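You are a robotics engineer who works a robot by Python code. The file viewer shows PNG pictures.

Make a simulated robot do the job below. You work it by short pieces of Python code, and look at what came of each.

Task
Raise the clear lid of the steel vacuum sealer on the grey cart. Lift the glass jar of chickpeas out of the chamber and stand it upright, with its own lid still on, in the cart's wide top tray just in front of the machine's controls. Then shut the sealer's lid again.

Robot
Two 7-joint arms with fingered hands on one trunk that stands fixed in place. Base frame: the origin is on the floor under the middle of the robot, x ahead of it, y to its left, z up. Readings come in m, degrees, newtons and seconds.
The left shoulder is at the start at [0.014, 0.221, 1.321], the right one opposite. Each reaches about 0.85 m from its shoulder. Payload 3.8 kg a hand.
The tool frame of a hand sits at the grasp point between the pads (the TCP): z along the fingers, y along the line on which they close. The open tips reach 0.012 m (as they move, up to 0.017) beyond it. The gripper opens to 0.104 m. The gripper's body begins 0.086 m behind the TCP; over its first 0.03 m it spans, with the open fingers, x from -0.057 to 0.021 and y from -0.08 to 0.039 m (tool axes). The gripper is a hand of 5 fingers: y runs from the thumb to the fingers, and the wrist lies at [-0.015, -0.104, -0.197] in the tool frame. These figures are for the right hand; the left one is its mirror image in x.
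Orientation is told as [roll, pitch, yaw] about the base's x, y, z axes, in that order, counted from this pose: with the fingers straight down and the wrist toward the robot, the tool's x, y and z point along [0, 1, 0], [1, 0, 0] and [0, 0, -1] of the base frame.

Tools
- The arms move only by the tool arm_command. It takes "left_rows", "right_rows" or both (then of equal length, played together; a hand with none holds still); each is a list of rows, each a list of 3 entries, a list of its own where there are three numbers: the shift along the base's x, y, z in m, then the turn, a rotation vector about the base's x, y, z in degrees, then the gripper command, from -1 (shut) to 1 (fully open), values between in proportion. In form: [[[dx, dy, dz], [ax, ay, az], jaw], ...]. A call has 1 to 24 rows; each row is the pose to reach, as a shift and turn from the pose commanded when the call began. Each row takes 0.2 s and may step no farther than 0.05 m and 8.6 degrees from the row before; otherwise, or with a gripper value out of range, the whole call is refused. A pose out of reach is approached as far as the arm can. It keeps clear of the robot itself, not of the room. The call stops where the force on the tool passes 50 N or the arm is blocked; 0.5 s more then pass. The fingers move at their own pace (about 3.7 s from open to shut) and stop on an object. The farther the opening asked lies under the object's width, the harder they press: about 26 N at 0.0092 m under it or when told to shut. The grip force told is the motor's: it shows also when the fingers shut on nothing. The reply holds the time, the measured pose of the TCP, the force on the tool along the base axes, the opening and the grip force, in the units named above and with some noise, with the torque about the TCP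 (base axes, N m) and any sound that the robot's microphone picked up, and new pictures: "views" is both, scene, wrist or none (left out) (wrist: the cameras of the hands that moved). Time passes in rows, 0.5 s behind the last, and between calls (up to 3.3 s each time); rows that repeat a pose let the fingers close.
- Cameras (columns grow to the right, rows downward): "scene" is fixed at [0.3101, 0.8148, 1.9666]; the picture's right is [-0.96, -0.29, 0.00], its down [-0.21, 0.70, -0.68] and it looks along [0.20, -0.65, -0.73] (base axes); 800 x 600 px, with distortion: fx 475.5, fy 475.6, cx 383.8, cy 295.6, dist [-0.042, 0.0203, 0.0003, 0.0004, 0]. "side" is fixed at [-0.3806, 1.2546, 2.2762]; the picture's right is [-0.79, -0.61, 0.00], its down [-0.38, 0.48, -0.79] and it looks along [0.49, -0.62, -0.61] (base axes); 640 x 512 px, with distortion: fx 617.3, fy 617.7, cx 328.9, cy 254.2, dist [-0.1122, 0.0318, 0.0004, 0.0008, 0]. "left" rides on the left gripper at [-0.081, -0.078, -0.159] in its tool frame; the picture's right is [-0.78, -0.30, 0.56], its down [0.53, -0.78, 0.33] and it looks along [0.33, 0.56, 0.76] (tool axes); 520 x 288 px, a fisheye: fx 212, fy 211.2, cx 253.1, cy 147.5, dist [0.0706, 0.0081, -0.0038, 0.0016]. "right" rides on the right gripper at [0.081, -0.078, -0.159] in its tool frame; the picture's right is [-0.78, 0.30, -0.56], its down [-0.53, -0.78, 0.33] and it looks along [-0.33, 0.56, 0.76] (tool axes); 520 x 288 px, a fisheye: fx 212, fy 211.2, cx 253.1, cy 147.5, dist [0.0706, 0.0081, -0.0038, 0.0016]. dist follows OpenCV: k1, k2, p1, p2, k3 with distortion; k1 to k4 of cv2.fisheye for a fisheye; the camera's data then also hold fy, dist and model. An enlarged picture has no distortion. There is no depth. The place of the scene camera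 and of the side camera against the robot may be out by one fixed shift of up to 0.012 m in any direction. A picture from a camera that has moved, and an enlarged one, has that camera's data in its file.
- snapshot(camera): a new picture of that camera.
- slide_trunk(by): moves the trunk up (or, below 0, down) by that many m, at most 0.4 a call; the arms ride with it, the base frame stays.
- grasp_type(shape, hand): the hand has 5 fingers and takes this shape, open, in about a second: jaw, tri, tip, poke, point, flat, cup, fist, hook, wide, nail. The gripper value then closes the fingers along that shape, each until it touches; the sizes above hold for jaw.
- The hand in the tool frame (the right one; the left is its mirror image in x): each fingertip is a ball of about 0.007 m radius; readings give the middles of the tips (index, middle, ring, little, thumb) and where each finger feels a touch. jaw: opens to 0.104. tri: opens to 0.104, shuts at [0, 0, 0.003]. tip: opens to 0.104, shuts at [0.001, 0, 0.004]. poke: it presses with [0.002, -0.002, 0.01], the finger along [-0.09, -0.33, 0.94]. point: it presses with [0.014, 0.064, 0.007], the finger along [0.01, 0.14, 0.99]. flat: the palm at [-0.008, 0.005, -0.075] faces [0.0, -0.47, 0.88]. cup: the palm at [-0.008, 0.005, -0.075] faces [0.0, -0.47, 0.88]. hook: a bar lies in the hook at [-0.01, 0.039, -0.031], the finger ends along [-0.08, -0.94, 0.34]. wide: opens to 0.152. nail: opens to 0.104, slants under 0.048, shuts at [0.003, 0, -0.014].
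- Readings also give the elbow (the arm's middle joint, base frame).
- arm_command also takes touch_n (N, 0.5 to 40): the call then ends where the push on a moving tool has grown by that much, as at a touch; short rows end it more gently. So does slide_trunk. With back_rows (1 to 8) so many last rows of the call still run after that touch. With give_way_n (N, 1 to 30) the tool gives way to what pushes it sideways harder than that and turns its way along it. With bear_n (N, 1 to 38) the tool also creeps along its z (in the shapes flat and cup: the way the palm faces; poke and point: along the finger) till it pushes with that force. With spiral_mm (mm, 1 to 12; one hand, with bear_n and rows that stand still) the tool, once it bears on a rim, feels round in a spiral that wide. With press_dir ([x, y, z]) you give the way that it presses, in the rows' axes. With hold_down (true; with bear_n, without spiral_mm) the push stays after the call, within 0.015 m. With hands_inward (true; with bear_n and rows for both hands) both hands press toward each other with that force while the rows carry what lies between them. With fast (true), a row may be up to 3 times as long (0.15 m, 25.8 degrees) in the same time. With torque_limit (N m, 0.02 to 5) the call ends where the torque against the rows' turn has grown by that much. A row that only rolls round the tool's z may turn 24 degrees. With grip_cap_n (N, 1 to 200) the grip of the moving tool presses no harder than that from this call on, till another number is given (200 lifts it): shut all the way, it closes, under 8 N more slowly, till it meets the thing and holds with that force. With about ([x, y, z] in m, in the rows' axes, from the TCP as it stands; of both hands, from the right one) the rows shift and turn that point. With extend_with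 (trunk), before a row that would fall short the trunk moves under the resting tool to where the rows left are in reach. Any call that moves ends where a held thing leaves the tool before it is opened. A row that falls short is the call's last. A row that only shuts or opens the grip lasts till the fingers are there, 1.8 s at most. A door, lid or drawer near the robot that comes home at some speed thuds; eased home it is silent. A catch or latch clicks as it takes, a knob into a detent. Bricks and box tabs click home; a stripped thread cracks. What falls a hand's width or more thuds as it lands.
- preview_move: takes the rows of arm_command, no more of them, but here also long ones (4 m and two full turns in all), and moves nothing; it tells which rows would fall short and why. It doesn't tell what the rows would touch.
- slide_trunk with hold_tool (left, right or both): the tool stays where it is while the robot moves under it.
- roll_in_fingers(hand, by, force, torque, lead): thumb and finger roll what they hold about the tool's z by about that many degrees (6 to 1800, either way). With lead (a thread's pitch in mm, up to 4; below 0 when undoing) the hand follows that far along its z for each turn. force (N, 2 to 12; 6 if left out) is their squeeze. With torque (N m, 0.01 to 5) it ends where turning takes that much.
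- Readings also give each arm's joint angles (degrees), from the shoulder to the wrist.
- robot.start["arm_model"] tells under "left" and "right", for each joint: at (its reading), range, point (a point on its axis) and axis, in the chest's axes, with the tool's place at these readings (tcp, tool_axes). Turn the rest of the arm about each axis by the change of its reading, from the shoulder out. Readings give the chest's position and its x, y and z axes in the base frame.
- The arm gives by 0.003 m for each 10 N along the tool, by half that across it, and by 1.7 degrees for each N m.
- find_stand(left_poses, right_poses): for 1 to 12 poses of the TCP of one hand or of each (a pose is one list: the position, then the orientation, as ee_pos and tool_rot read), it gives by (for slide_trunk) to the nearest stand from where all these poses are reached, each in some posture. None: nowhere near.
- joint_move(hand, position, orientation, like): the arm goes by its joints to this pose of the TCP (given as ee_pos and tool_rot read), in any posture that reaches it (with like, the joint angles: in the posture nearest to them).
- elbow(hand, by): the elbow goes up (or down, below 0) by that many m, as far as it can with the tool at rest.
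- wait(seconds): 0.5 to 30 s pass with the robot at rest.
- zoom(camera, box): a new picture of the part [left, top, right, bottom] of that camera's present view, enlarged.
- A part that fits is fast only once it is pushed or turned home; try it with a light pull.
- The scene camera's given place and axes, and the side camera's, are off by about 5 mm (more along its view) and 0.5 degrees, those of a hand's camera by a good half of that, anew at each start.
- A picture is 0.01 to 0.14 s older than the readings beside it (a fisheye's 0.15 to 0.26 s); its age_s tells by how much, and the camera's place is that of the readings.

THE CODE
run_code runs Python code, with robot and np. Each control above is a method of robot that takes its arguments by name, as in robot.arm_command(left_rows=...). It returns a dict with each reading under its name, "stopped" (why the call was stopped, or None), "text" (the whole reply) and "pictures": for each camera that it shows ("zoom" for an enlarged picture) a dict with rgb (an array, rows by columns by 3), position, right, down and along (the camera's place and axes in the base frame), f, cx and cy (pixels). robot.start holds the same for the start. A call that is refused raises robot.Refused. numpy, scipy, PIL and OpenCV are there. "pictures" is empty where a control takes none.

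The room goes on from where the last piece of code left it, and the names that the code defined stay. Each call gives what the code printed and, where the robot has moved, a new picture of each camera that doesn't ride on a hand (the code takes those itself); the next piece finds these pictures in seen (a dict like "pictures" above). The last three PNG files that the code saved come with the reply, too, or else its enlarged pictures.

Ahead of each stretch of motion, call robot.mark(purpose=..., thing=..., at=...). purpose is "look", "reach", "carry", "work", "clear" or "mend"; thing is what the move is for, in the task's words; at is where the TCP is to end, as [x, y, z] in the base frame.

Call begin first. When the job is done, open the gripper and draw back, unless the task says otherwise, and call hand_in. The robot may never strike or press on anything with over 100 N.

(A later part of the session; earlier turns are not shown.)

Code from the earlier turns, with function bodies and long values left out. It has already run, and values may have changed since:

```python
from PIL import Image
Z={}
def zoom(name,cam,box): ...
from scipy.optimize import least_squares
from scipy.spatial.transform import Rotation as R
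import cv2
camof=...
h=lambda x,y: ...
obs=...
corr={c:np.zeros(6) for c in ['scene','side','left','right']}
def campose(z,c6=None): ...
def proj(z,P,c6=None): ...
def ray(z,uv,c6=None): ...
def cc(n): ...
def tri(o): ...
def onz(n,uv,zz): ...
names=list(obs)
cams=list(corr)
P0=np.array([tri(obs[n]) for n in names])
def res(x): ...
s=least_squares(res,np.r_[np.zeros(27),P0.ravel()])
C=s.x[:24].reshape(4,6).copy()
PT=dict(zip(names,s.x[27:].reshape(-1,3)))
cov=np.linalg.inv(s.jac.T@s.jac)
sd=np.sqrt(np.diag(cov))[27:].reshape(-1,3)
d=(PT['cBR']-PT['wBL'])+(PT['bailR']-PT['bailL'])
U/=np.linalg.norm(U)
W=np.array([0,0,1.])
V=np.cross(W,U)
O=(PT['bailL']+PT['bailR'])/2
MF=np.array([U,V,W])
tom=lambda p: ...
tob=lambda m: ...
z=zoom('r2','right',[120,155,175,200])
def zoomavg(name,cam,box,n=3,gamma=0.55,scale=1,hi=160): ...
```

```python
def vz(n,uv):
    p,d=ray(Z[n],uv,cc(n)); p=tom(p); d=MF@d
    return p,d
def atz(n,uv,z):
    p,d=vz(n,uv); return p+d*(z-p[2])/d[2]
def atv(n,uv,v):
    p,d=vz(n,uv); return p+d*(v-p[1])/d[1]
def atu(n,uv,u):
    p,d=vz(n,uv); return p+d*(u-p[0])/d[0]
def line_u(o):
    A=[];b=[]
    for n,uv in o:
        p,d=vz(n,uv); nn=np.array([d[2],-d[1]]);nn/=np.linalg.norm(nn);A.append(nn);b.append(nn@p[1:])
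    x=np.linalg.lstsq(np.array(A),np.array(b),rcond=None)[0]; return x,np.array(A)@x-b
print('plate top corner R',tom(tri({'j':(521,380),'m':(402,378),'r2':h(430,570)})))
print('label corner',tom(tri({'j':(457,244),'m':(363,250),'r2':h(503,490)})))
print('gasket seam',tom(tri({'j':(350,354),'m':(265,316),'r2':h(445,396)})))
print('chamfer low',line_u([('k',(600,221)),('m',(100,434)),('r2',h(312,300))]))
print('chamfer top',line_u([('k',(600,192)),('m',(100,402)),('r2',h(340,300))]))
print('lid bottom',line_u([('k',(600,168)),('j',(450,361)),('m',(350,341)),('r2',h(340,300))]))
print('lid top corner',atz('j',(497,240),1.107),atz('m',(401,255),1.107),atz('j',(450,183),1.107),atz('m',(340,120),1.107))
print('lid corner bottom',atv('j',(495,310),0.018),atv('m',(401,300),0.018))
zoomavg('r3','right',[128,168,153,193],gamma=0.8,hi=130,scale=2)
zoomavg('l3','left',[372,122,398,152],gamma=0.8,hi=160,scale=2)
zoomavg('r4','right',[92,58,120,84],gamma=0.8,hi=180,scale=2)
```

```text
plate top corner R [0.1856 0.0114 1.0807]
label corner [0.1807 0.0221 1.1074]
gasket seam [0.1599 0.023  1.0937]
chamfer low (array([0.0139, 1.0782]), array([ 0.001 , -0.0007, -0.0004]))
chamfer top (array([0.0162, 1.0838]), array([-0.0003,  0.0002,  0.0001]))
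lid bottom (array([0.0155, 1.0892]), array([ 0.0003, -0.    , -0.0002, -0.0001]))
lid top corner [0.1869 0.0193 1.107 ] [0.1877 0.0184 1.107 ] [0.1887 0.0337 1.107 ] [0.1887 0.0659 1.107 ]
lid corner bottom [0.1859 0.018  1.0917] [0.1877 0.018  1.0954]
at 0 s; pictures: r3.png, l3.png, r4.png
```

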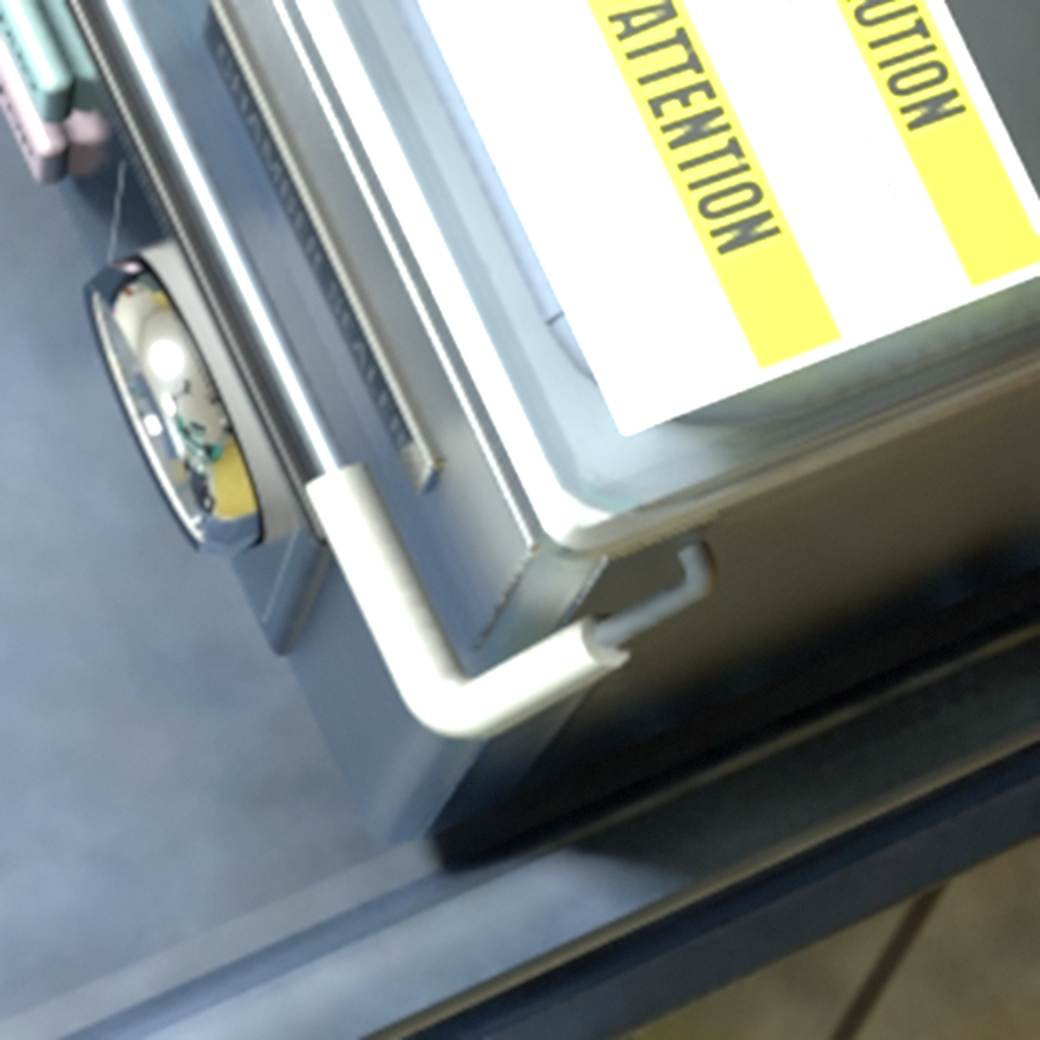

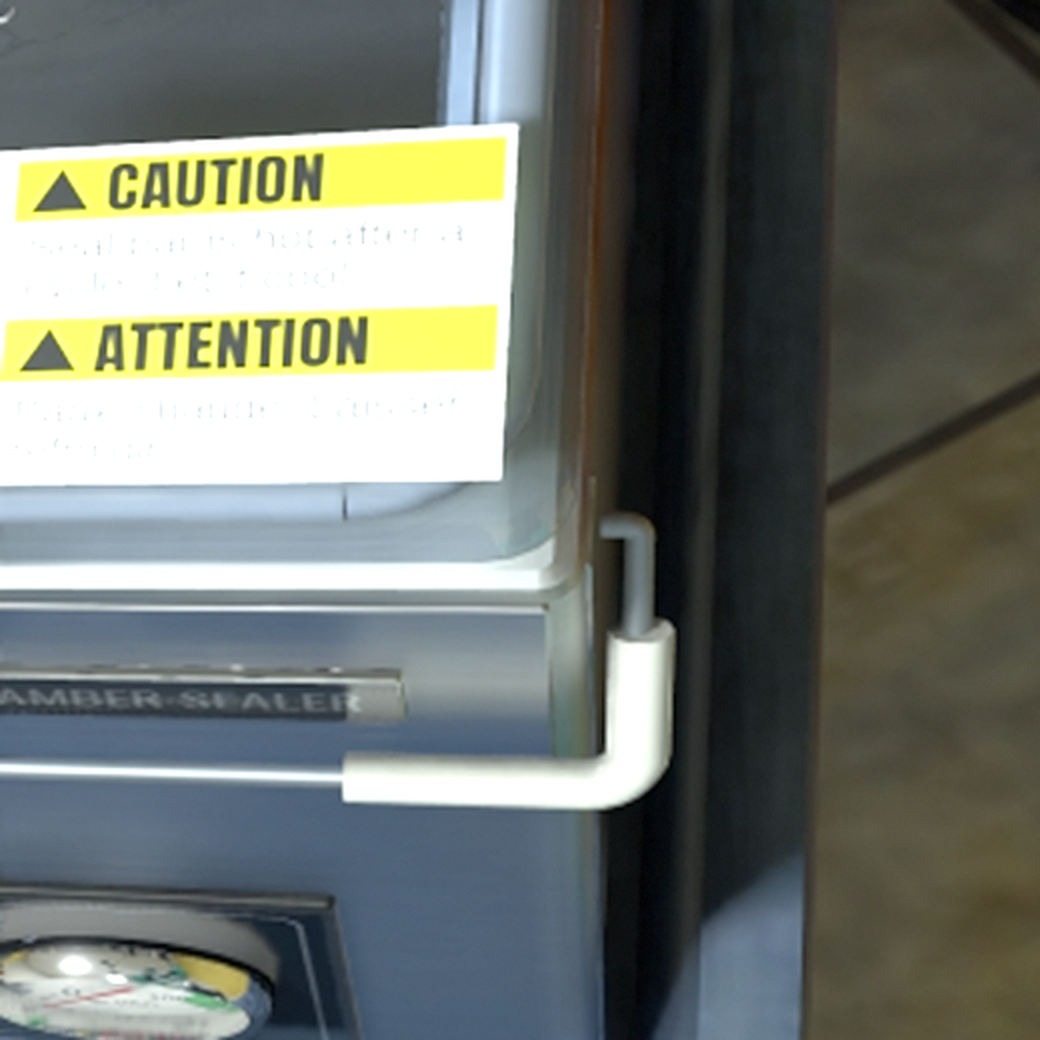

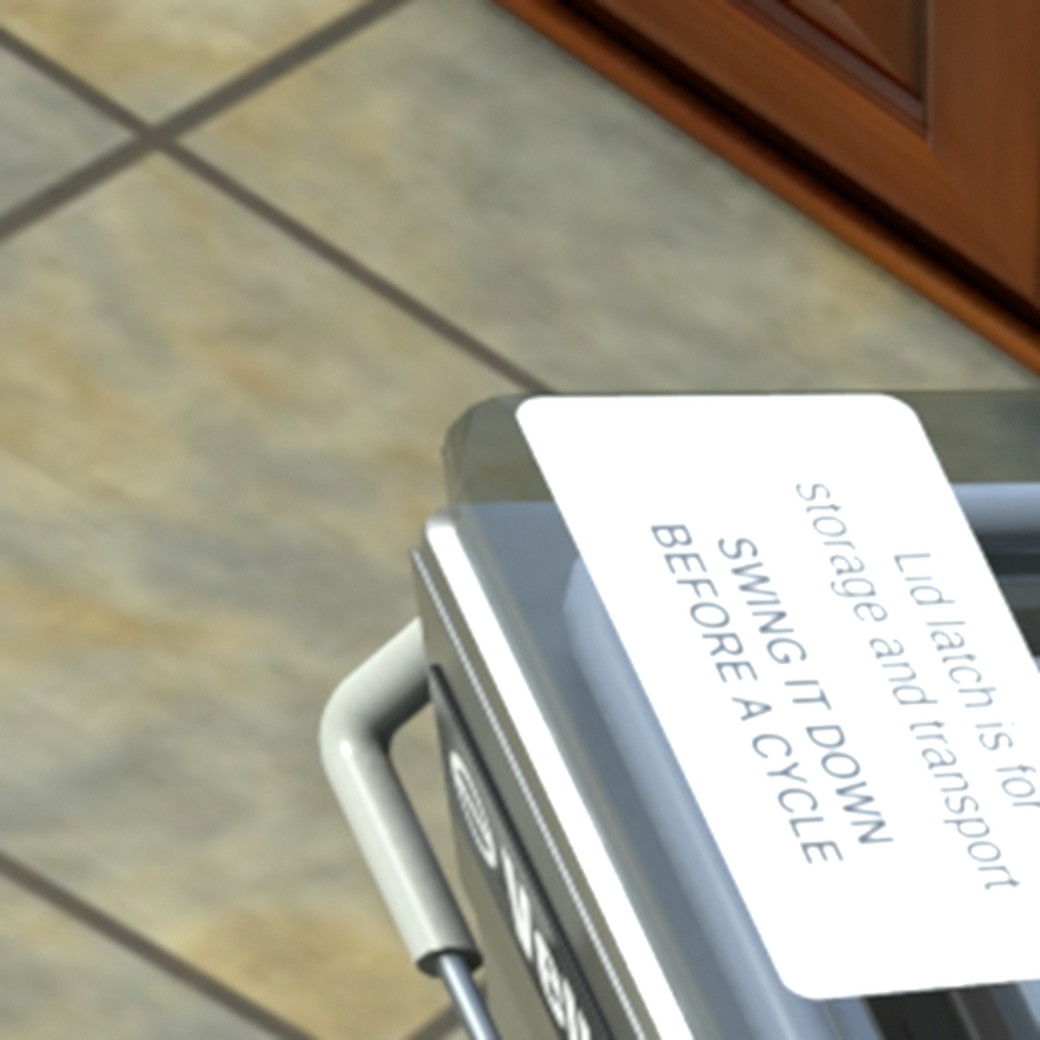

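```python
zoomavg('n','scene',[295,272,352,330],gamma=0.7,hi=140)
zoomavg('o','scene',[270,340,470,520],gamma=0.8,hi=180)
zoomavg('p','side',[210,305,385,405],gamma=0.8,hi=180)
```

```text
at 0 s; pictures: n.png, o.png, p.png
```

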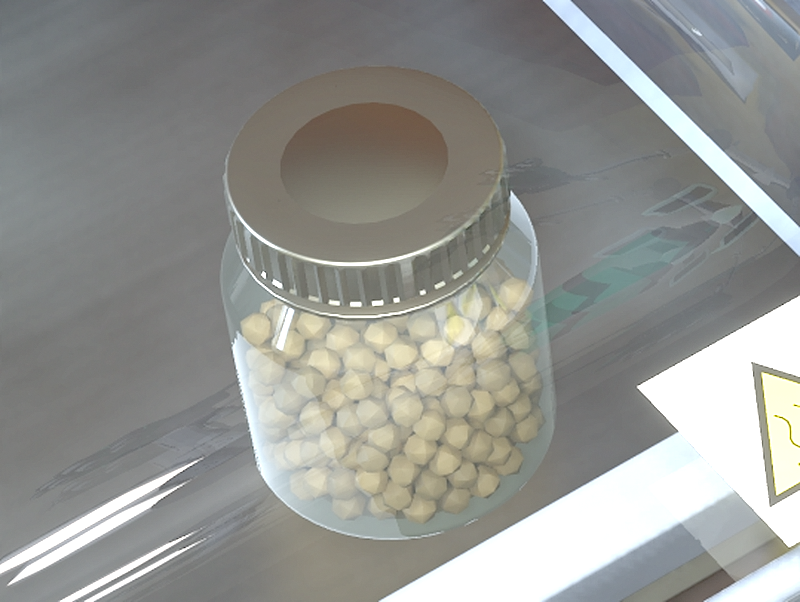

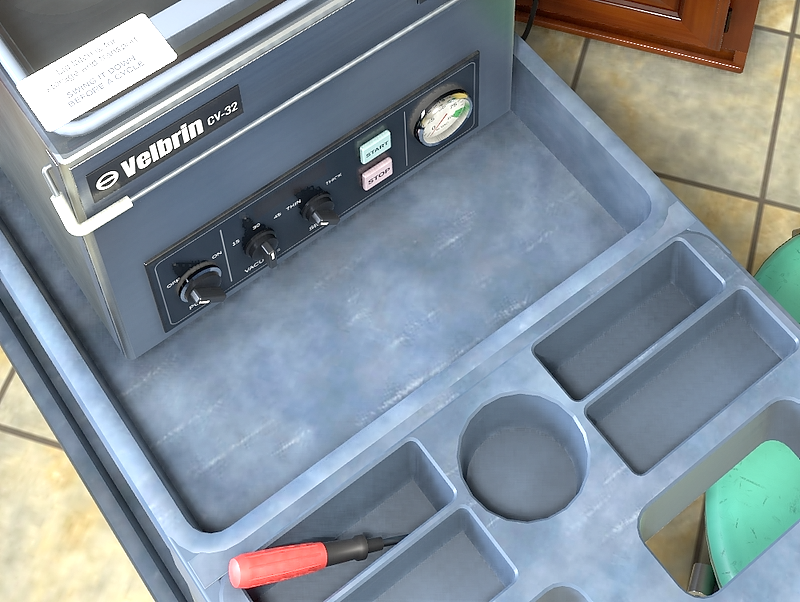

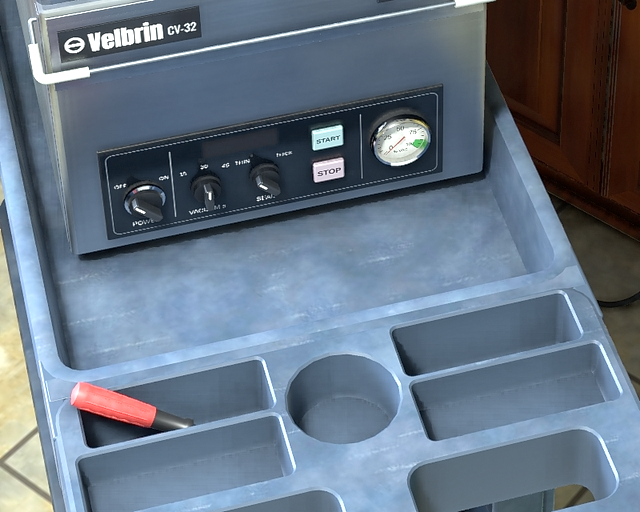

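```python
J=tri({'n':(364,163),'g':(475,369),'l1':h(533,233),'r1':h(810,500)});print(J,tom(J))
dist=(J-Z['n']['position'])@Z['n']['along']
print('lid d',283/Z['n']['f']*dist,'body d',321/Z['n']['f']*(dist+0.025))
def circ(c,r,n=72): 
    t=np.linspace(0,2*np.pi,n);return np.array(c)+np.c_[r*np.cos(t),r*np.sin(t),0*t]
def draw(n,polys,out,scale=1,gamma=0.7,hi=160):
    a=(np.clip(Z[n]['rgb']/hi,0,1)**gamma*255).astype(np.uint8)
    a=cv2.resize(a,None,fx=scale,fy=scale,interpolation=cv2.INTER_CUBIC)
    for P in polys:
        uv=(np.atleast_2d(proj(Z[n],np.array(P),cc(n)))+0.5)*scale-0.5
        if len(uv)==1: cv2.circle(a,tuple(int(round(x)) for x in uv[0]),3,(255,0,0),-1)
        else: cv2.polylines(a,[np.round(uv*16).astype(np.int32)],False,(255,0,0),1,cv2.LINE_AA,4)
    Image.fromarray(a).save(out)
polys=[circ(J,0.029),circ(J-[0,0,0.016],0.029),circ(J-[0,0,0.036],0.034),circ(J-[0,0,0.092],0.034)]
draw('n',polys,'t1.png');draw('r1',polys,'t2.png',2)
print('start btn',tom(tri({'o':(376,148),'p':(328,138),'l1':h(556,693)})))
print('cup centre',tom(tri({'o':(523,457),'p':(343,398)})))
print('machine bottom L',atv('o',(135,357),0.012),atv('p',(80,253),0.012),'R',atv('o',(509,112),0.012),atv('p',(482,173),0.012),atv('l1',h(865,735),0.012))
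print('screwdriver end',tom(tri({'o':(234,573),'p':(75,394),'l1':h(123,956)})))
print('tray rim front inner',line_u([('o',(430,385)),('p',(300,323)),('l1',h(520,975))]))
print('knob',tom(tri({'o':(272,255),'p':(210,201),'l1':h(378,714),'r1':h(290,584)})))
zoomavg('r5','right',[45,90,150,225],gamma=0.8,hi=160,scale=2)
```

```text
[0.6958 0.0713 1.1052] [0.0489 0.1805 1.1052]
lid d 0.06844575611869445 body d 0.07926556240816046
start btn [0.0425 0.0037 0.8919]
cup centre [-0.0069 -0.244   0.846 ]
machine bottom L [-0.1849  0.012   0.8008] [-0.1838  0.012   0.8027] R [0.1871 0.012  0.7994] [0.1887 0.012  0.8011] [0.1891 0.012  0.8175]
screwdriver end [-0.2142 -0.1903  0.8571]
tray rim front inner (array([-0.1581,  0.845 ]), array([-0.0026,  0.0011,  0.0016]))
knob [-0.0674 -0.0103  0.8603]
at 0 s; pictures: t1.png, t2.png, r5.png
```

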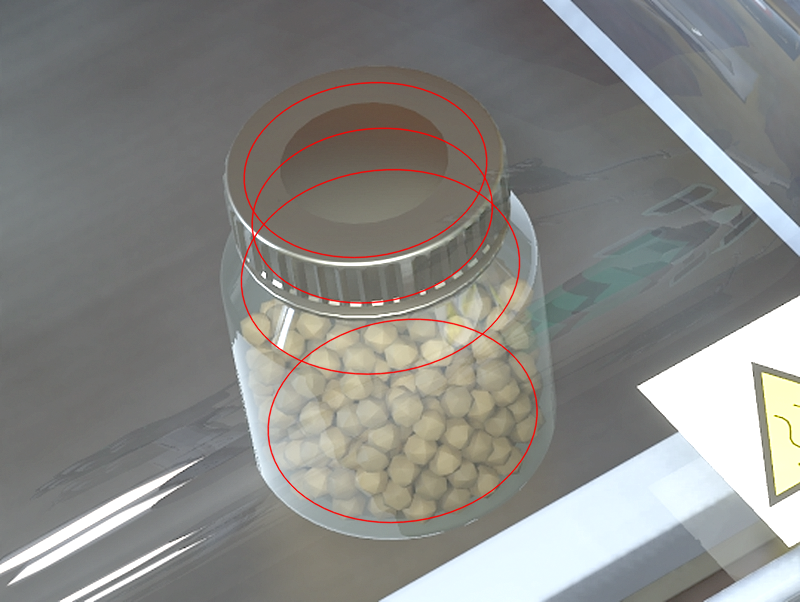

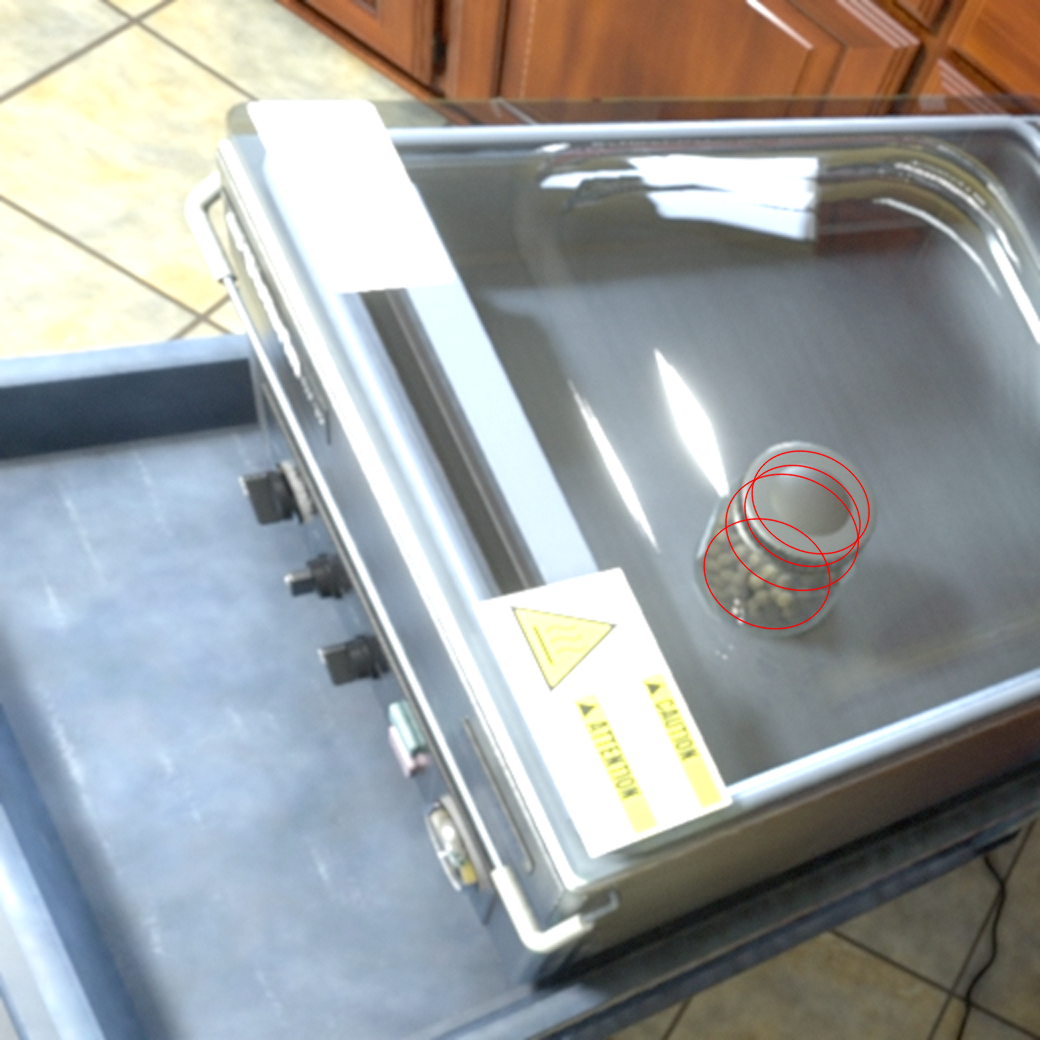

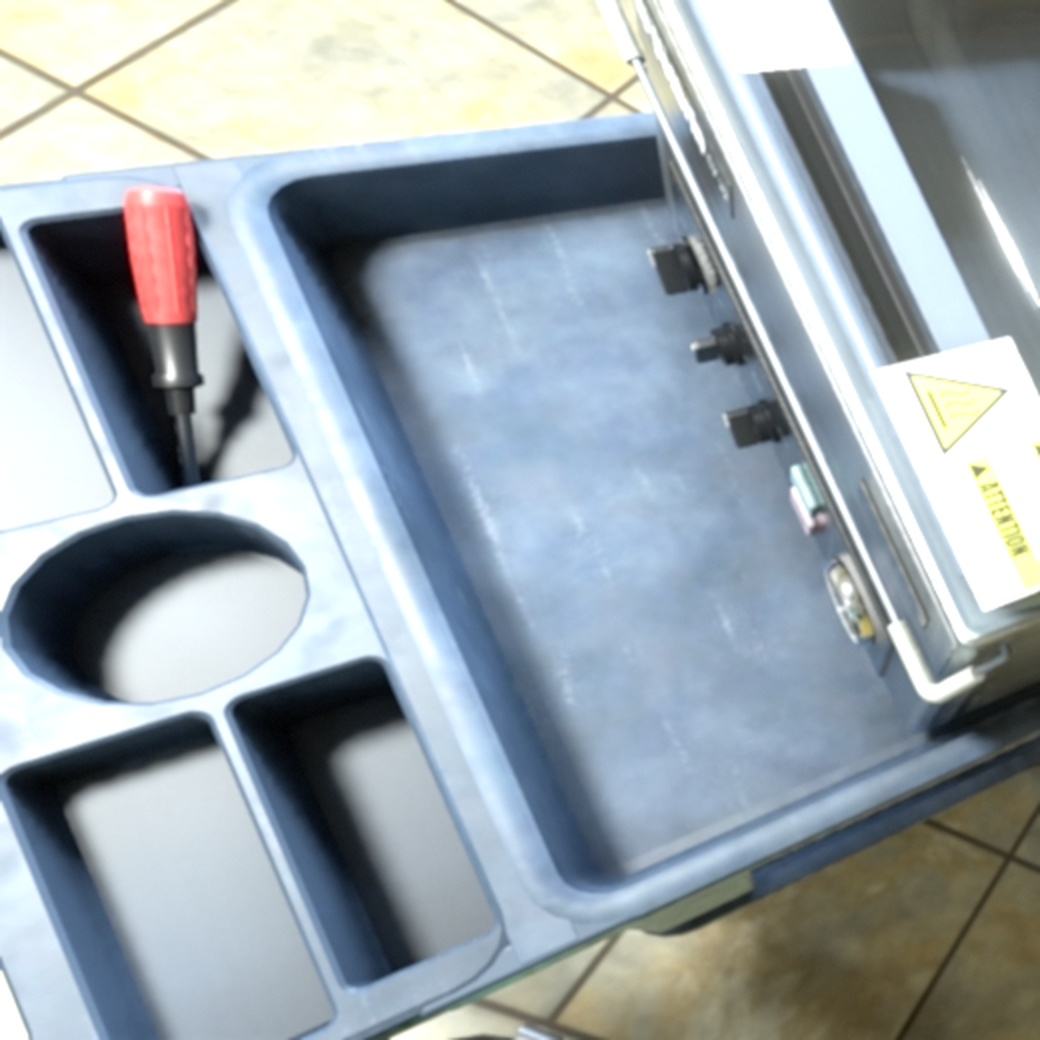

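```python
AM=robot.start['arm_model']
R0=np.array([[0,1,0],[1,0,0],[0,0,-1.]]).T
def rpy2R(rpy): return R.from_euler('xyz',rpy,degrees=True).as_matrix()@R0
def R2rpy(M): return R.from_matrix(M@R0.T).as_euler('xyz',degrees=True)
S=dict(robot.start)
def chest(S): return np.array(S['chest position']),np.array(S['chest axes']).T
def rod(a,t):
    K=np.array([[0,-a[2],a[1]],[a[2],0,-a[0]],[-a[1],a[0],0]]);return np.eye(3)+np.sin(t)*K+(1-np.cos(t))*K@K
for s_ in AM:
    m=AM[s_]
    for k in ['at','range','point','axis','tcp','tool_axes']: m[k]=np.array(m[k],float)
    m['axis']/=np.linalg.norm(m['axis'],axis=1)[:,None]
def fk(side,q,ch=None,jac=False):
    m=AM[side];cp,cR=ch or chest(S);Rm=cR.copy();t=cp.copy();pts=[];ax=[]
    for i in range(7):
        pts.append(Rm@m['point'][i]+t);ax.append(Rm@m['axis'][i])
        Ri=rod(m['axis'][i],np.radians(q[i]-m['at'][i]))
        t=t+Rm@(m['point'][i]-Ri@m['point'][i]);Rm=Rm@Ri
    p=Rm@m['tcp']+t;Rt=Rm@m['tool_axes'].T
    pts=np.array(pts);ax=np.array(ax)
    if jac: return p,Rt,pts,np.vstack([np.cross(ax,p-pts).T,ax.T])
    return p,Rt,pts
def ik(side,p,Rt,q0,ch=None,it=80,margin=2):
    q=np.array(q0,float);rg=AM[side]['range']
    for _ in range(it):
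        pp,RR,pts,Jm=fk(side,q,ch,True)
        e=np.r_[p-pp,0.3*R.from_matrix(Rt@RR.T).as_rotvec()]
        if np.linalg.norm(e)<1e-4:break
        Jw=Jm.copy();Jw[3:]*=0.3
        dq=Jw.T@np.linalg.solve(Jw@Jw.T+1e-4*np.eye(6),e)
        blk=((q<=rg[:,0]+margin+1e-6)&(dq<0))|((q>=rg[:,1]-margin-1e-6)&(dq>0))
        if blk.any():
            Jw[:,blk]=0;dq=Jw.T@np.linalg.solve(Jw@Jw.T+1e-4*np.eye(6),e)
        dq*=min(1,0.3/np.abs(dq).max())
        q=np.clip(q+np.degrees(dq),rg[:,0]+margin,rg[:,1]-margin)
    return q,np.linalg.norm(e),pts
for s_ in ['left','right']:
    p,Rt,pts=fk(s_,S[s_+'_joint angles']);print(p,R2rpy(Rt));print(pts)
    print(np.linalg.norm(pts[3]-pts[1]),np.linalg.norm(pts[5]-pts[3]),np.linalg.norm(pts[5]-pts[1]))
    q=np.array(S[s_+'_joint angles']);
    for a in [2,10,20,30]:
        q[3]=a;pts=fk(s_,q)[2];print(a,np.linalg.norm(pts[5]-pts[1]))
print('floor marks',tom(tri({'r5':(487,520),'l1':h(440,923)})),tom(tri({'r5':(470,372),'l1':h(315,880),'o':(207,440)})),tom(tri({'r5':(728,620),'l1':h(635,826),'o':(450,242)})))
print('right lid edge',[atz('a',uv,1.107) for uv in [(405,52),(500,140),(590,225)]],[atz('f',uv,1.107) for uv in [(703,75),(790,150)]])
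print('left lid edge',[atz('r1',h(*uv),1.107) for uv in [(380,99),(700,97),(1000,95)]])
```

```text
[0.3265 0.2798 1.6137] [-0.0107 -0.0149  0.0348]
[[0.0134 0.1513 1.3199]
 [0.0134 0.2203 1.3199]
 [0.0151 0.2774 1.3864]
 [0.037  0.3922 1.5566]
 [0.0926 0.3774 1.6491]
 [0.222  0.2948 1.8109]
 [0.2551 0.2948 1.767 ]]
0.2935203706954553 0.32920747451944876 0.5386220149056036
2 0.6208418154360394
10 0.6227092259037883
20 0.6207916076181856
30 0.6141651690962137
[ 0.4291 -0.031   1.5191] [-0.1147 -0.0255 -0.0307]
[[ 0.0134 -0.1529  1.3198]
 [ 0.0134 -0.2219  1.3198]
 [ 0.0652 -0.2511  1.3841]
 [ 0.192  -0.2915  1.5421]
 [ 0.2447 -0.2247  1.6103]
 [ 0.3246 -0.0456  1.7163]
 [ 0.3577 -0.0457  1.6724]]
0.29355112219283974 0.32923585759390933 0.5340211827172043
2 0.6208891042537246
10 0.6227615935761928
20 0.620850133868645
30 0.6142295693991399
floor marks [ 0.2382 -0.1806  1.8473] [-0.0351 -0.0294  0.6961] [ 0.1344 -0.1635  1.4093]
right lid edge [array([0.1879, 0.451 , 1.107 ]), array([0.189 , 0.2253, 1.107 ]), array([0.1884, 0.0434, 1.107 ])] [array([0.1847, 0.4507, 1.107 ]), array([0.188, 0.361, 1.107])]
left lid edge [array([-0.1899,  0.074 ,  1.107 ]), array([-0.1902,  0.2238,  1.107 ]), array([-0.1907,  0.4191,  1.107 ])]
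at 0 s; pictures: none, as the robot has not moved
```

```python
zoomavg('q','scene',[405,40,565,210],n=1,gamma=0.9,hi=255)
print('dome',[atz('f',uv,1.107) for uv in [(230,410),(300,335),(470,250),(700,170),(790,210),(300,545)]])
HV,HZ=0.493,1.109
def Rside(pd,th=0):
    a=np.radians(pd); z=-U*np.cos(a)-W*np.sin(a); y=W*np.cos(a)-U*np.sin(a)
    return rod(-U,np.radians(th))@np.array([np.cross(y,z),y,z]).T
def lidpt(m,th):
    Hh=tob([0,HV,HZ]);return Hh+rod(-U,np.radians(th))@(tob(m)-Hh)
print(tom(lidpt([0.18,0.06,1.1],60)))
def interp(a,b,t):
    return a[0]+(b[0]-a[0])*t, R.from_rotvec(R.from_matrix(b[1]@a[1].T).as_rotvec()*t).as_matrix()@a[1]
def sim(side,poses,q=None,n=10):
    q=np.array(S[side+'_joint angles']) if q is None else q
    cur=fk(side,q)[:2]
    for P in poses:
        em=0
        for t in np.linspace(0,1,n+1)[1:]:
            q,e,pts=ik(side,*interp(cur,P,t),q);em=max(e,em)
        cur=P;print(np.round(q),round(em,4),'elbow',pts[3],'wrist',pts[5])
    return q
CMD={s_:(np.array(S[s_+'_ee_pos']),rpy2R(S[s_+'_tool_rot'])) for s_ in ['left','right']}
def rows(side,poses):
    p0,Rc=CMD[side]
    return [[(P[0]-p0).tolist(),np.degrees(R.from_matrix(P[1]@Rc.T).as_rotvec()).tolist(),float(P[2])] for P in poses]
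th_=np.array([0,-0.037,0.003])
Ra=Rside(45)
poses=[(tob([0.23,0.06,1.11])-Ra@th_,Ra,0.15),(tob([0.195,0.06,1.0885])-Ra@th_,Ra,0.15)]+[(lidpt([0.17,0.06,1.1],t),Rside(12,t),-0.5) for t in [4,20,40,60,70,80]]
sim('right',poses)
print(robot.preview_move(right_rows=rows('right',poses))['text'])
```

```text
dome [array([-0.1508,  0.3596,  1.107 ]), array([-0.0988,  0.3893,  1.107 ]), array([0.0035, 0.3952, 1.107 ]), array([0.1381, 0.377 , 1.107 ]), array([0.1598, 0.3171, 1.107 ]), array([-0.1615,  0.2529,  1.107 ])]
[0.18   0.2687 1.4795]
[  65.   51.  -80.  111. -162.    7. -126.] 0.0001 elbow [ 0.2009 -0.4312  1.2349] wrist [ 0.3913 -0.1644  1.2039]
[  62.   43.  -79.  104. -162.    7. -129.] 0.0 elbow [ 0.22   -0.4017  1.2142] wrist [ 0.412  -0.1362  1.1824]
[  28.   28.  -48.   91. -162.  -26. -153.] 0.0001 elbow [ 0.1527 -0.34    1.09  ] wrist [ 0.4087 -0.1342  1.0682]
[  31.   28.  -39.  104. -151.   -5. -145.] 0.0 elbow [ 0.1687 -0.3412  1.1011] wrist [ 0.4128 -0.1373  1.1861]
[  46.   23.  -29.  100. -139.   18. -132.] 0.0 elbow [ 0.2262 -0.3245  1.1456] wrist [ 0.4543 -0.1678  1.324 ]
[  69.   22.  -28.   74. -119.   28. -129.] 0.0 elbow [ 0.2806 -0.3162  1.2432] wrist [ 0.5312 -0.2244  1.4359]
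[  83.   16.  -26.   49. -105.   33. -141.] 0.0 elbow [ 0.2988 -0.2898  1.3096] wrist [ 0.5803 -0.2605  1.4778]
[  97.   11.  -35.   21.  -85.   35. -151.] 0.0538 elbow [ 0.2911 -0.2358  1.4138] wrist [ 0.6105 -0.2714  1.4854]
right hand would fall short: row 8 (row 8: the arm is stretched; short by 0.037 m and 5.0 degrees; no clear posture reaches the last pose from here; with extend_with the robot looks for a place from which the rows are in reach)
right fingertips at the last pose, as now bent (base frame): [[0.861, -0.183, 1.55], [0.865, -0.184, 1.533], [0.866, -0.189, 1.517], [0.858, -0.207, 1.502], [0.757, -0.137, 1.524]]
at 0 s; pictures: scene, side, q.png
```

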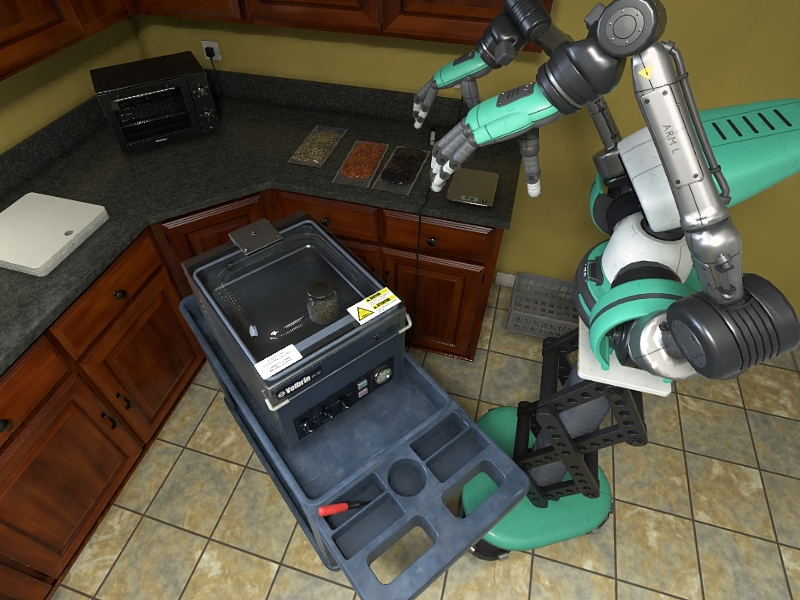

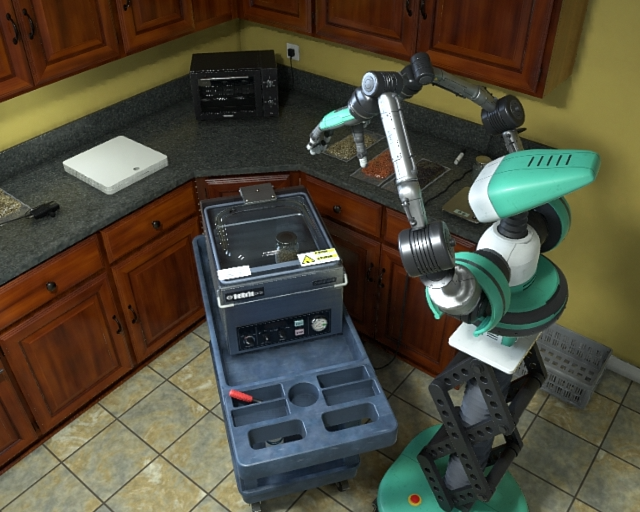

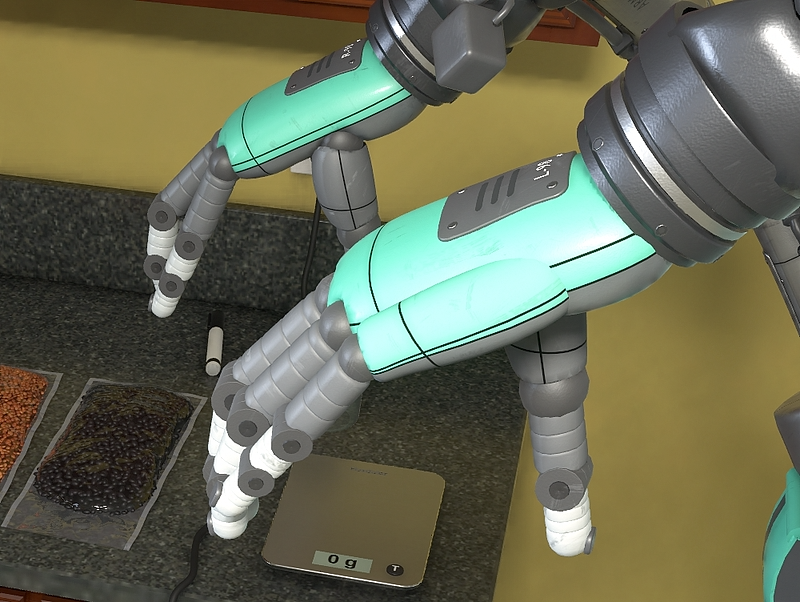

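```python
JAW={'left':1.0,'right':1.0}
def jawv(o): return o/0.104*2-1
def pose(side): return np.array(S[side+'_ee_pos']),rpy2R(S[side+'_tool_rot'])
def tips(side):
    p,Rt=pose(side);return np.array(S[side+'_fingertips'])@Rt.T+p
def report(side):
    print(side,'t',S['time'],'stopped',S['stopped'],'tcp_m',tom(S[side+'_ee_pos']),'rot',S[side+'_tool_rot'],'F_m',MF@np.array(S[side+'_contact_force']),'open',S[side+'_opening'],'grip',S[side+'_finger_force'])
    print(' tips_m',tom(tips(side)).round(4).tolist())
def play(left=None,right=None,show=True,**kw):
    args={}
    if left is not None: args['left_rows']=rows('left',left)
    if right is not None: args['right_rows']=rows('right',right)
    r=robot.arm_command(**args,**kw);S.update(r)
    for s_,P in (('left',left),('right',right)):
        if P is None: continue
        JAW[s_]=P[-1][2]
        CMD[s_]=pose(s_) if (r['stopped'] or 'bear_n' in kw or 'give_way_n' in kw) else (P[-1][0].copy(),P[-1][1].copy())
        report(s_)
    if show: print(r['text'])
    return r
def ease(n,a=0.25):
    t=np.linspace(0,1,n+1)[1:];vm=1/(1-a)
    return np.where(t<a,vm*t*t/(2*a),np.where(t>1-a,1-vm*(1-t)**2/(2*a),vm*(t-a/2)))
def line(side,P,jaw,n): return [(*interp(CMD[side],P,t),jaw) for t in ease(n)]
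Pp=(tob([0.226,0.052,1.098])-Ra@th_,Ra)
robot.mark(purpose='reach',thing="clear lid of the vacuum sealer",at=(tob([0.195,0.052,1.0885])-Ra@th_).tolist())
r=play(right=line('right',Pp,jawv(0.06),15),views='wrist')
Image.fromarray(r['pictures']['right']['rgb']).resize((1040,576),Image.LANCZOS).save('w.png')
```

```text
right t 3.5 stopped None tcp_m [0.2025 0.0544 1.1267] rot [-0.1, -45.1, 53.7] F_m [0.2248 0.538  0.2   ] open 0.0598 grip 0.0
 tips_m [[0.174, 0.0481, 1.15], [0.1737, 0.0651, 1.1502], [0.1757, 0.0813, 1.1541], [0.1835, 0.0977, 1.1631], [0.2268, 0.0547, 1.0972]]
time: 3.5
left_ee_pos: [0.3267, 0.2811, 1.6141]
left_tool_rot: [-0.2, 0.0, 0.0]
left_contact_force: [-0.1, 0.9, 0.2]
left_ft_torque: [0.01, 0.0, 0.03]
left_opening: 0.1037
left_finger_force: 0.1
left_shape: jaw
left_fingertips: [[-0.0054, 0.0585, 0.0033], [0.0107, 0.0588, 0.0036], [0.027, 0.0607, 0.0005], [0.0429, 0.057, -0.0186], [0.0, -0.0594, 0.0018]]
left_joint angles: [-0.9, 139.3, 54.0, 71.2, 124.1, -103.5, 22.5]
left_elbow: [0.0378, 0.3931, 1.556]
right_ee_pos: [0.5032, 0.0224, 1.1267]
right_tool_rot: [-0.1, -45.1, 53.7]
right_contact_force: [0.3, -0.5, 0.2]
right_ft_torque: [0.0, 0.03, -0.01]
right_opening: 0.0598
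right_finger_force: 0.0
right_shape: jaw
right_fingertips: [[0.0062, 0.0366, 0.0037], [-0.0108, 0.037, 0.0038], [-0.027, 0.0383, -0.0003], [-0.0434, 0.0392, -0.0122], [-0.0003, -0.0381, 0.0036]]
right_joint angles: [60.7, 50.0, -77.2, 111.2, -161.6, 7.8, -129.3]
right_elbow: [0.1991, -0.4259, 1.2189]
right joints allow a turn about the tool's z of: [30.0, -100.0]
trunk travel left (down, up): [-0.391, 0.066]
chest position: [-0.026, -0.0008, 1.3206]
chest axes: [[0.9999, 0.0, -0.013], [0.0, 1.0, 0.0], [0.013, 0.0, 0.9999]]
at 4 s; pictures: scene, side, w.png
```

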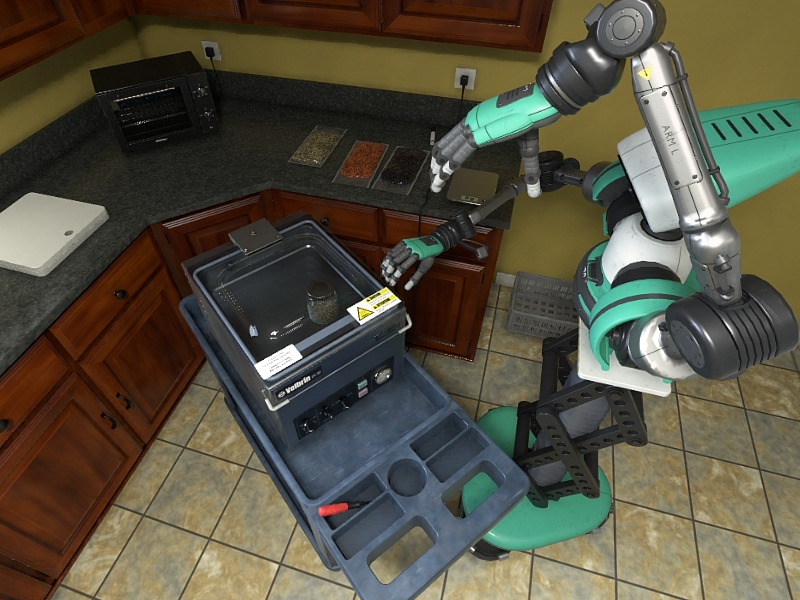

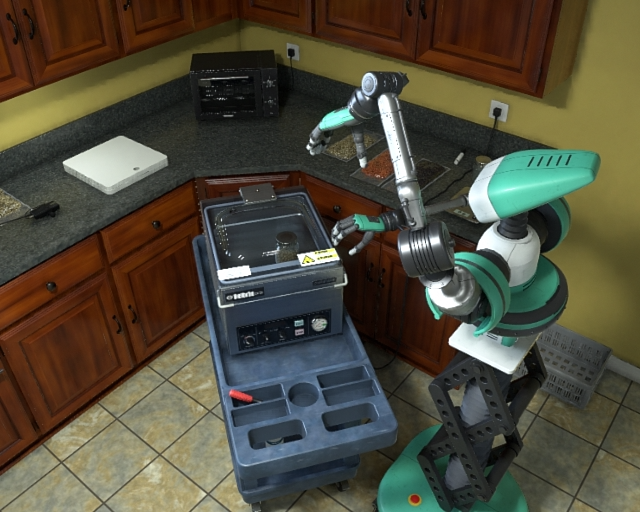

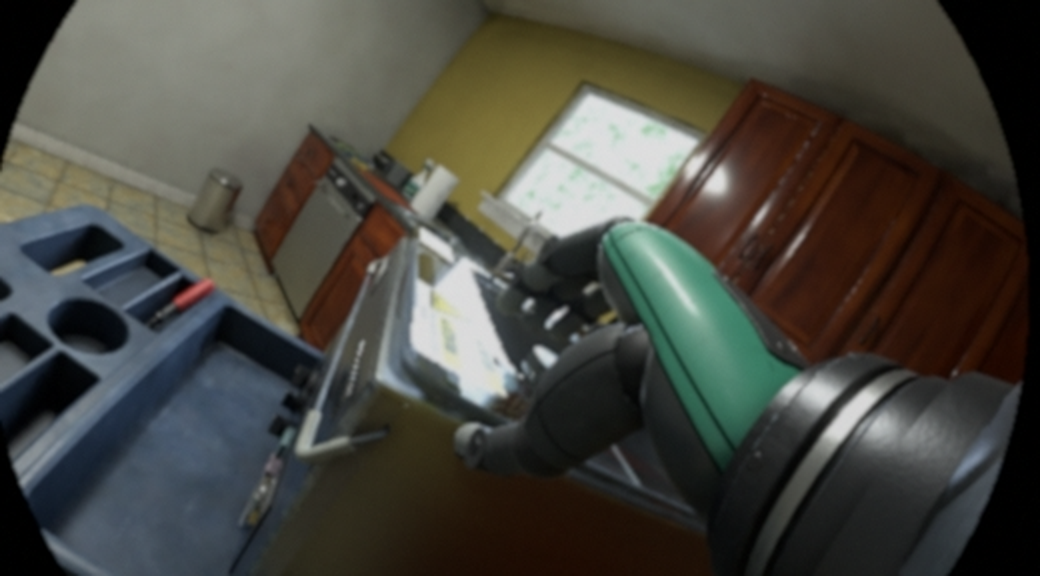

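```python
z=zoomavg('r6','right',[175,150,275,240],gamma=0.7,hi=220,scale=2); camof['r6']=None
print(tom(z['position']))
Ls=[tob([[0.189,0.02,zz],[0.189,0.12,zz]]) for zz in (1.107,1.092,1.085)]+[np.array([PT[k] for k in ['cTL','cTR','cBR','cBL','cTL']])]+[[tips('right')[4]]]
draw('r6',Ls,'t1.png',2,hi=220)
zoomavg('s','scene',[360,230,460,335],n=1,gamma=0.8,hi=220)
draw('s',[[t] for t in tips('right')],'s.png',hi=220)
```

```text
[ 0.3699 -0.0284  1.1841]
at 4 s; pictures: r6.png, t1.png, s.png
```

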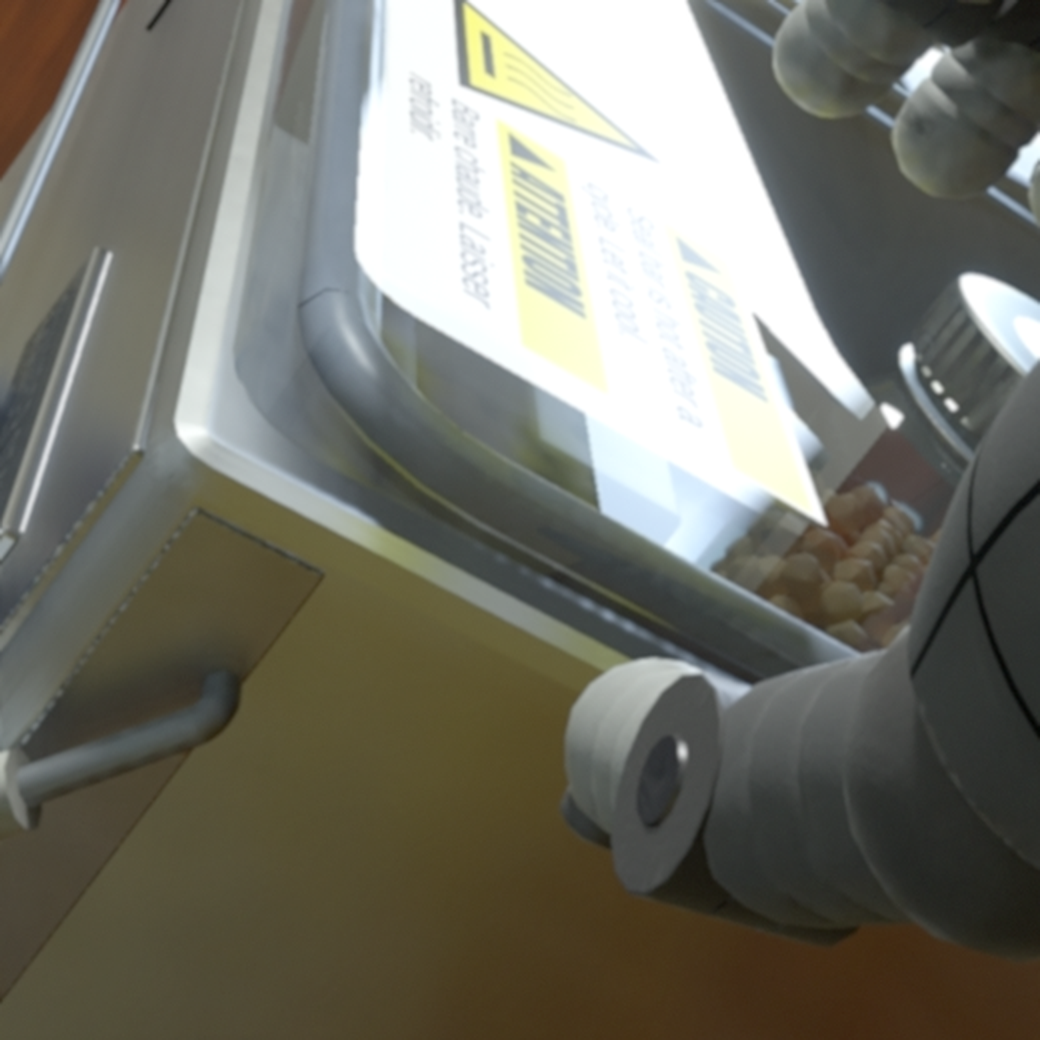

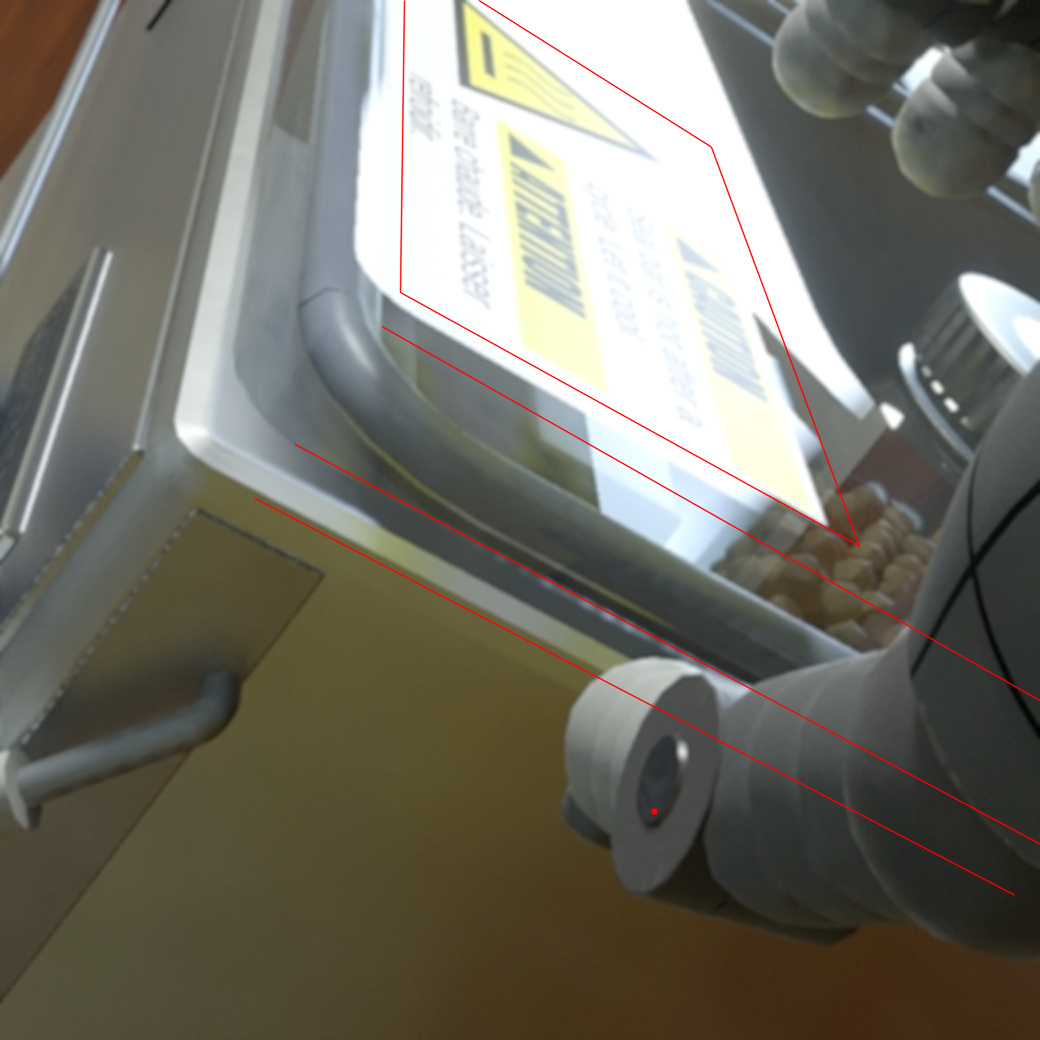

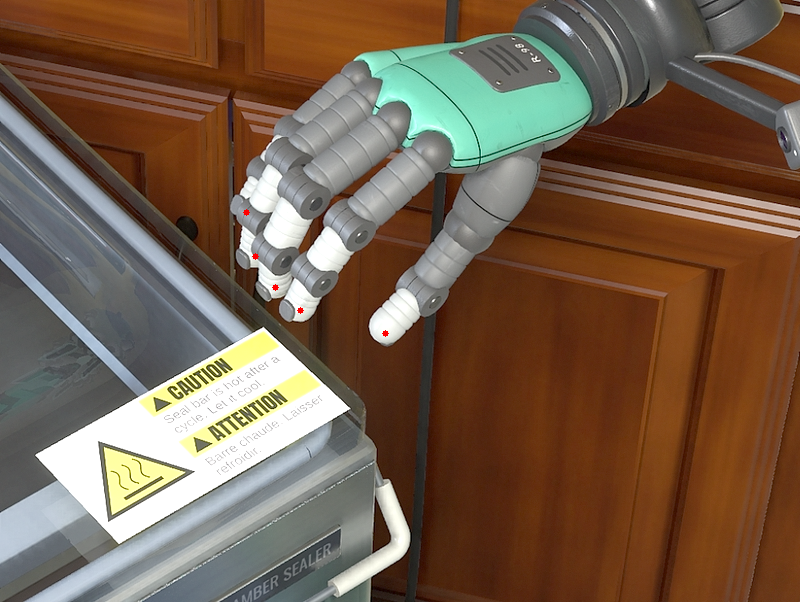

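```python
T=tips('right');z=Z['r6']
print((proj(z,T)+.5)*2-.5, 2*z['f']/((T-z['position'])@z['along'])/1000)
print('cTR',atu('r6',h(828,527),0.1801),'plate',atu('r6',h(141,450),0.1856),'seam',atu('r6',h(318,295),0.1599))
print('lid top',atu('r6',h(520,397),0.1887),'bottom',atu('r6',h(500,561),0.1887),'chamfer',atu('r6',h(500,590),0.1865),atu('r6',h(500,616),0.190),atu('r6',h(500,645),0.1915))
z=zoomavg('r7','right',[215,110,315,245],gamma=0.7,hi=220,scale=2); camof['r7']=None
def sph(z,c,r):
    d=c-z['position'];d/=np.linalg.norm(d);a=np.cross(d,[0,0,1]);a/=np.linalg.norm(a);b=np.cross(d,a);t=np.linspace(0,2*np.pi,40)
    return c+r*(np.outer(np.cos(t),a)+np.outer(np.sin(t),b))
draw('r7',[sph(z,t,0.007) for t in T],'r7.png',2,hi=220)
z=zoomavg('s2','side',[325,225,375,270],n=1); draw('s2',[sph(z,t,0.007) for t in T],'s2.png',hi=220)
z=zoomavg('l4','left',[372,112,412,152],n=1); draw('l4',[sph(z,t,0.007) for t in T]+Ls[:4],'l4.png',2,hi=220)
```

```text
[[ 845.711    77.6696]
 [ 968.2538  157.4601]
 [1105.8908  212.7752]
 [1292.1018  253.3119]
 [ 653.8382  810.896 ]] [ 9.5385  9.2778  9.1521  9.2817 11.6924]
cTR [0.1801 0.0764 1.1085] plate [0.1856 0.0089 1.0821] seam [0.1599 0.0198 1.0941]
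lid top [0.1887 0.0357 1.1076] bottom [0.1887 0.0448 1.0912] chamfer [0.1865 0.0476 1.0872] [0.19   0.048  1.0865] [0.1915 0.0493 1.0845]
at 4 s; pictures: r7.png, s2.png, l4.png
```

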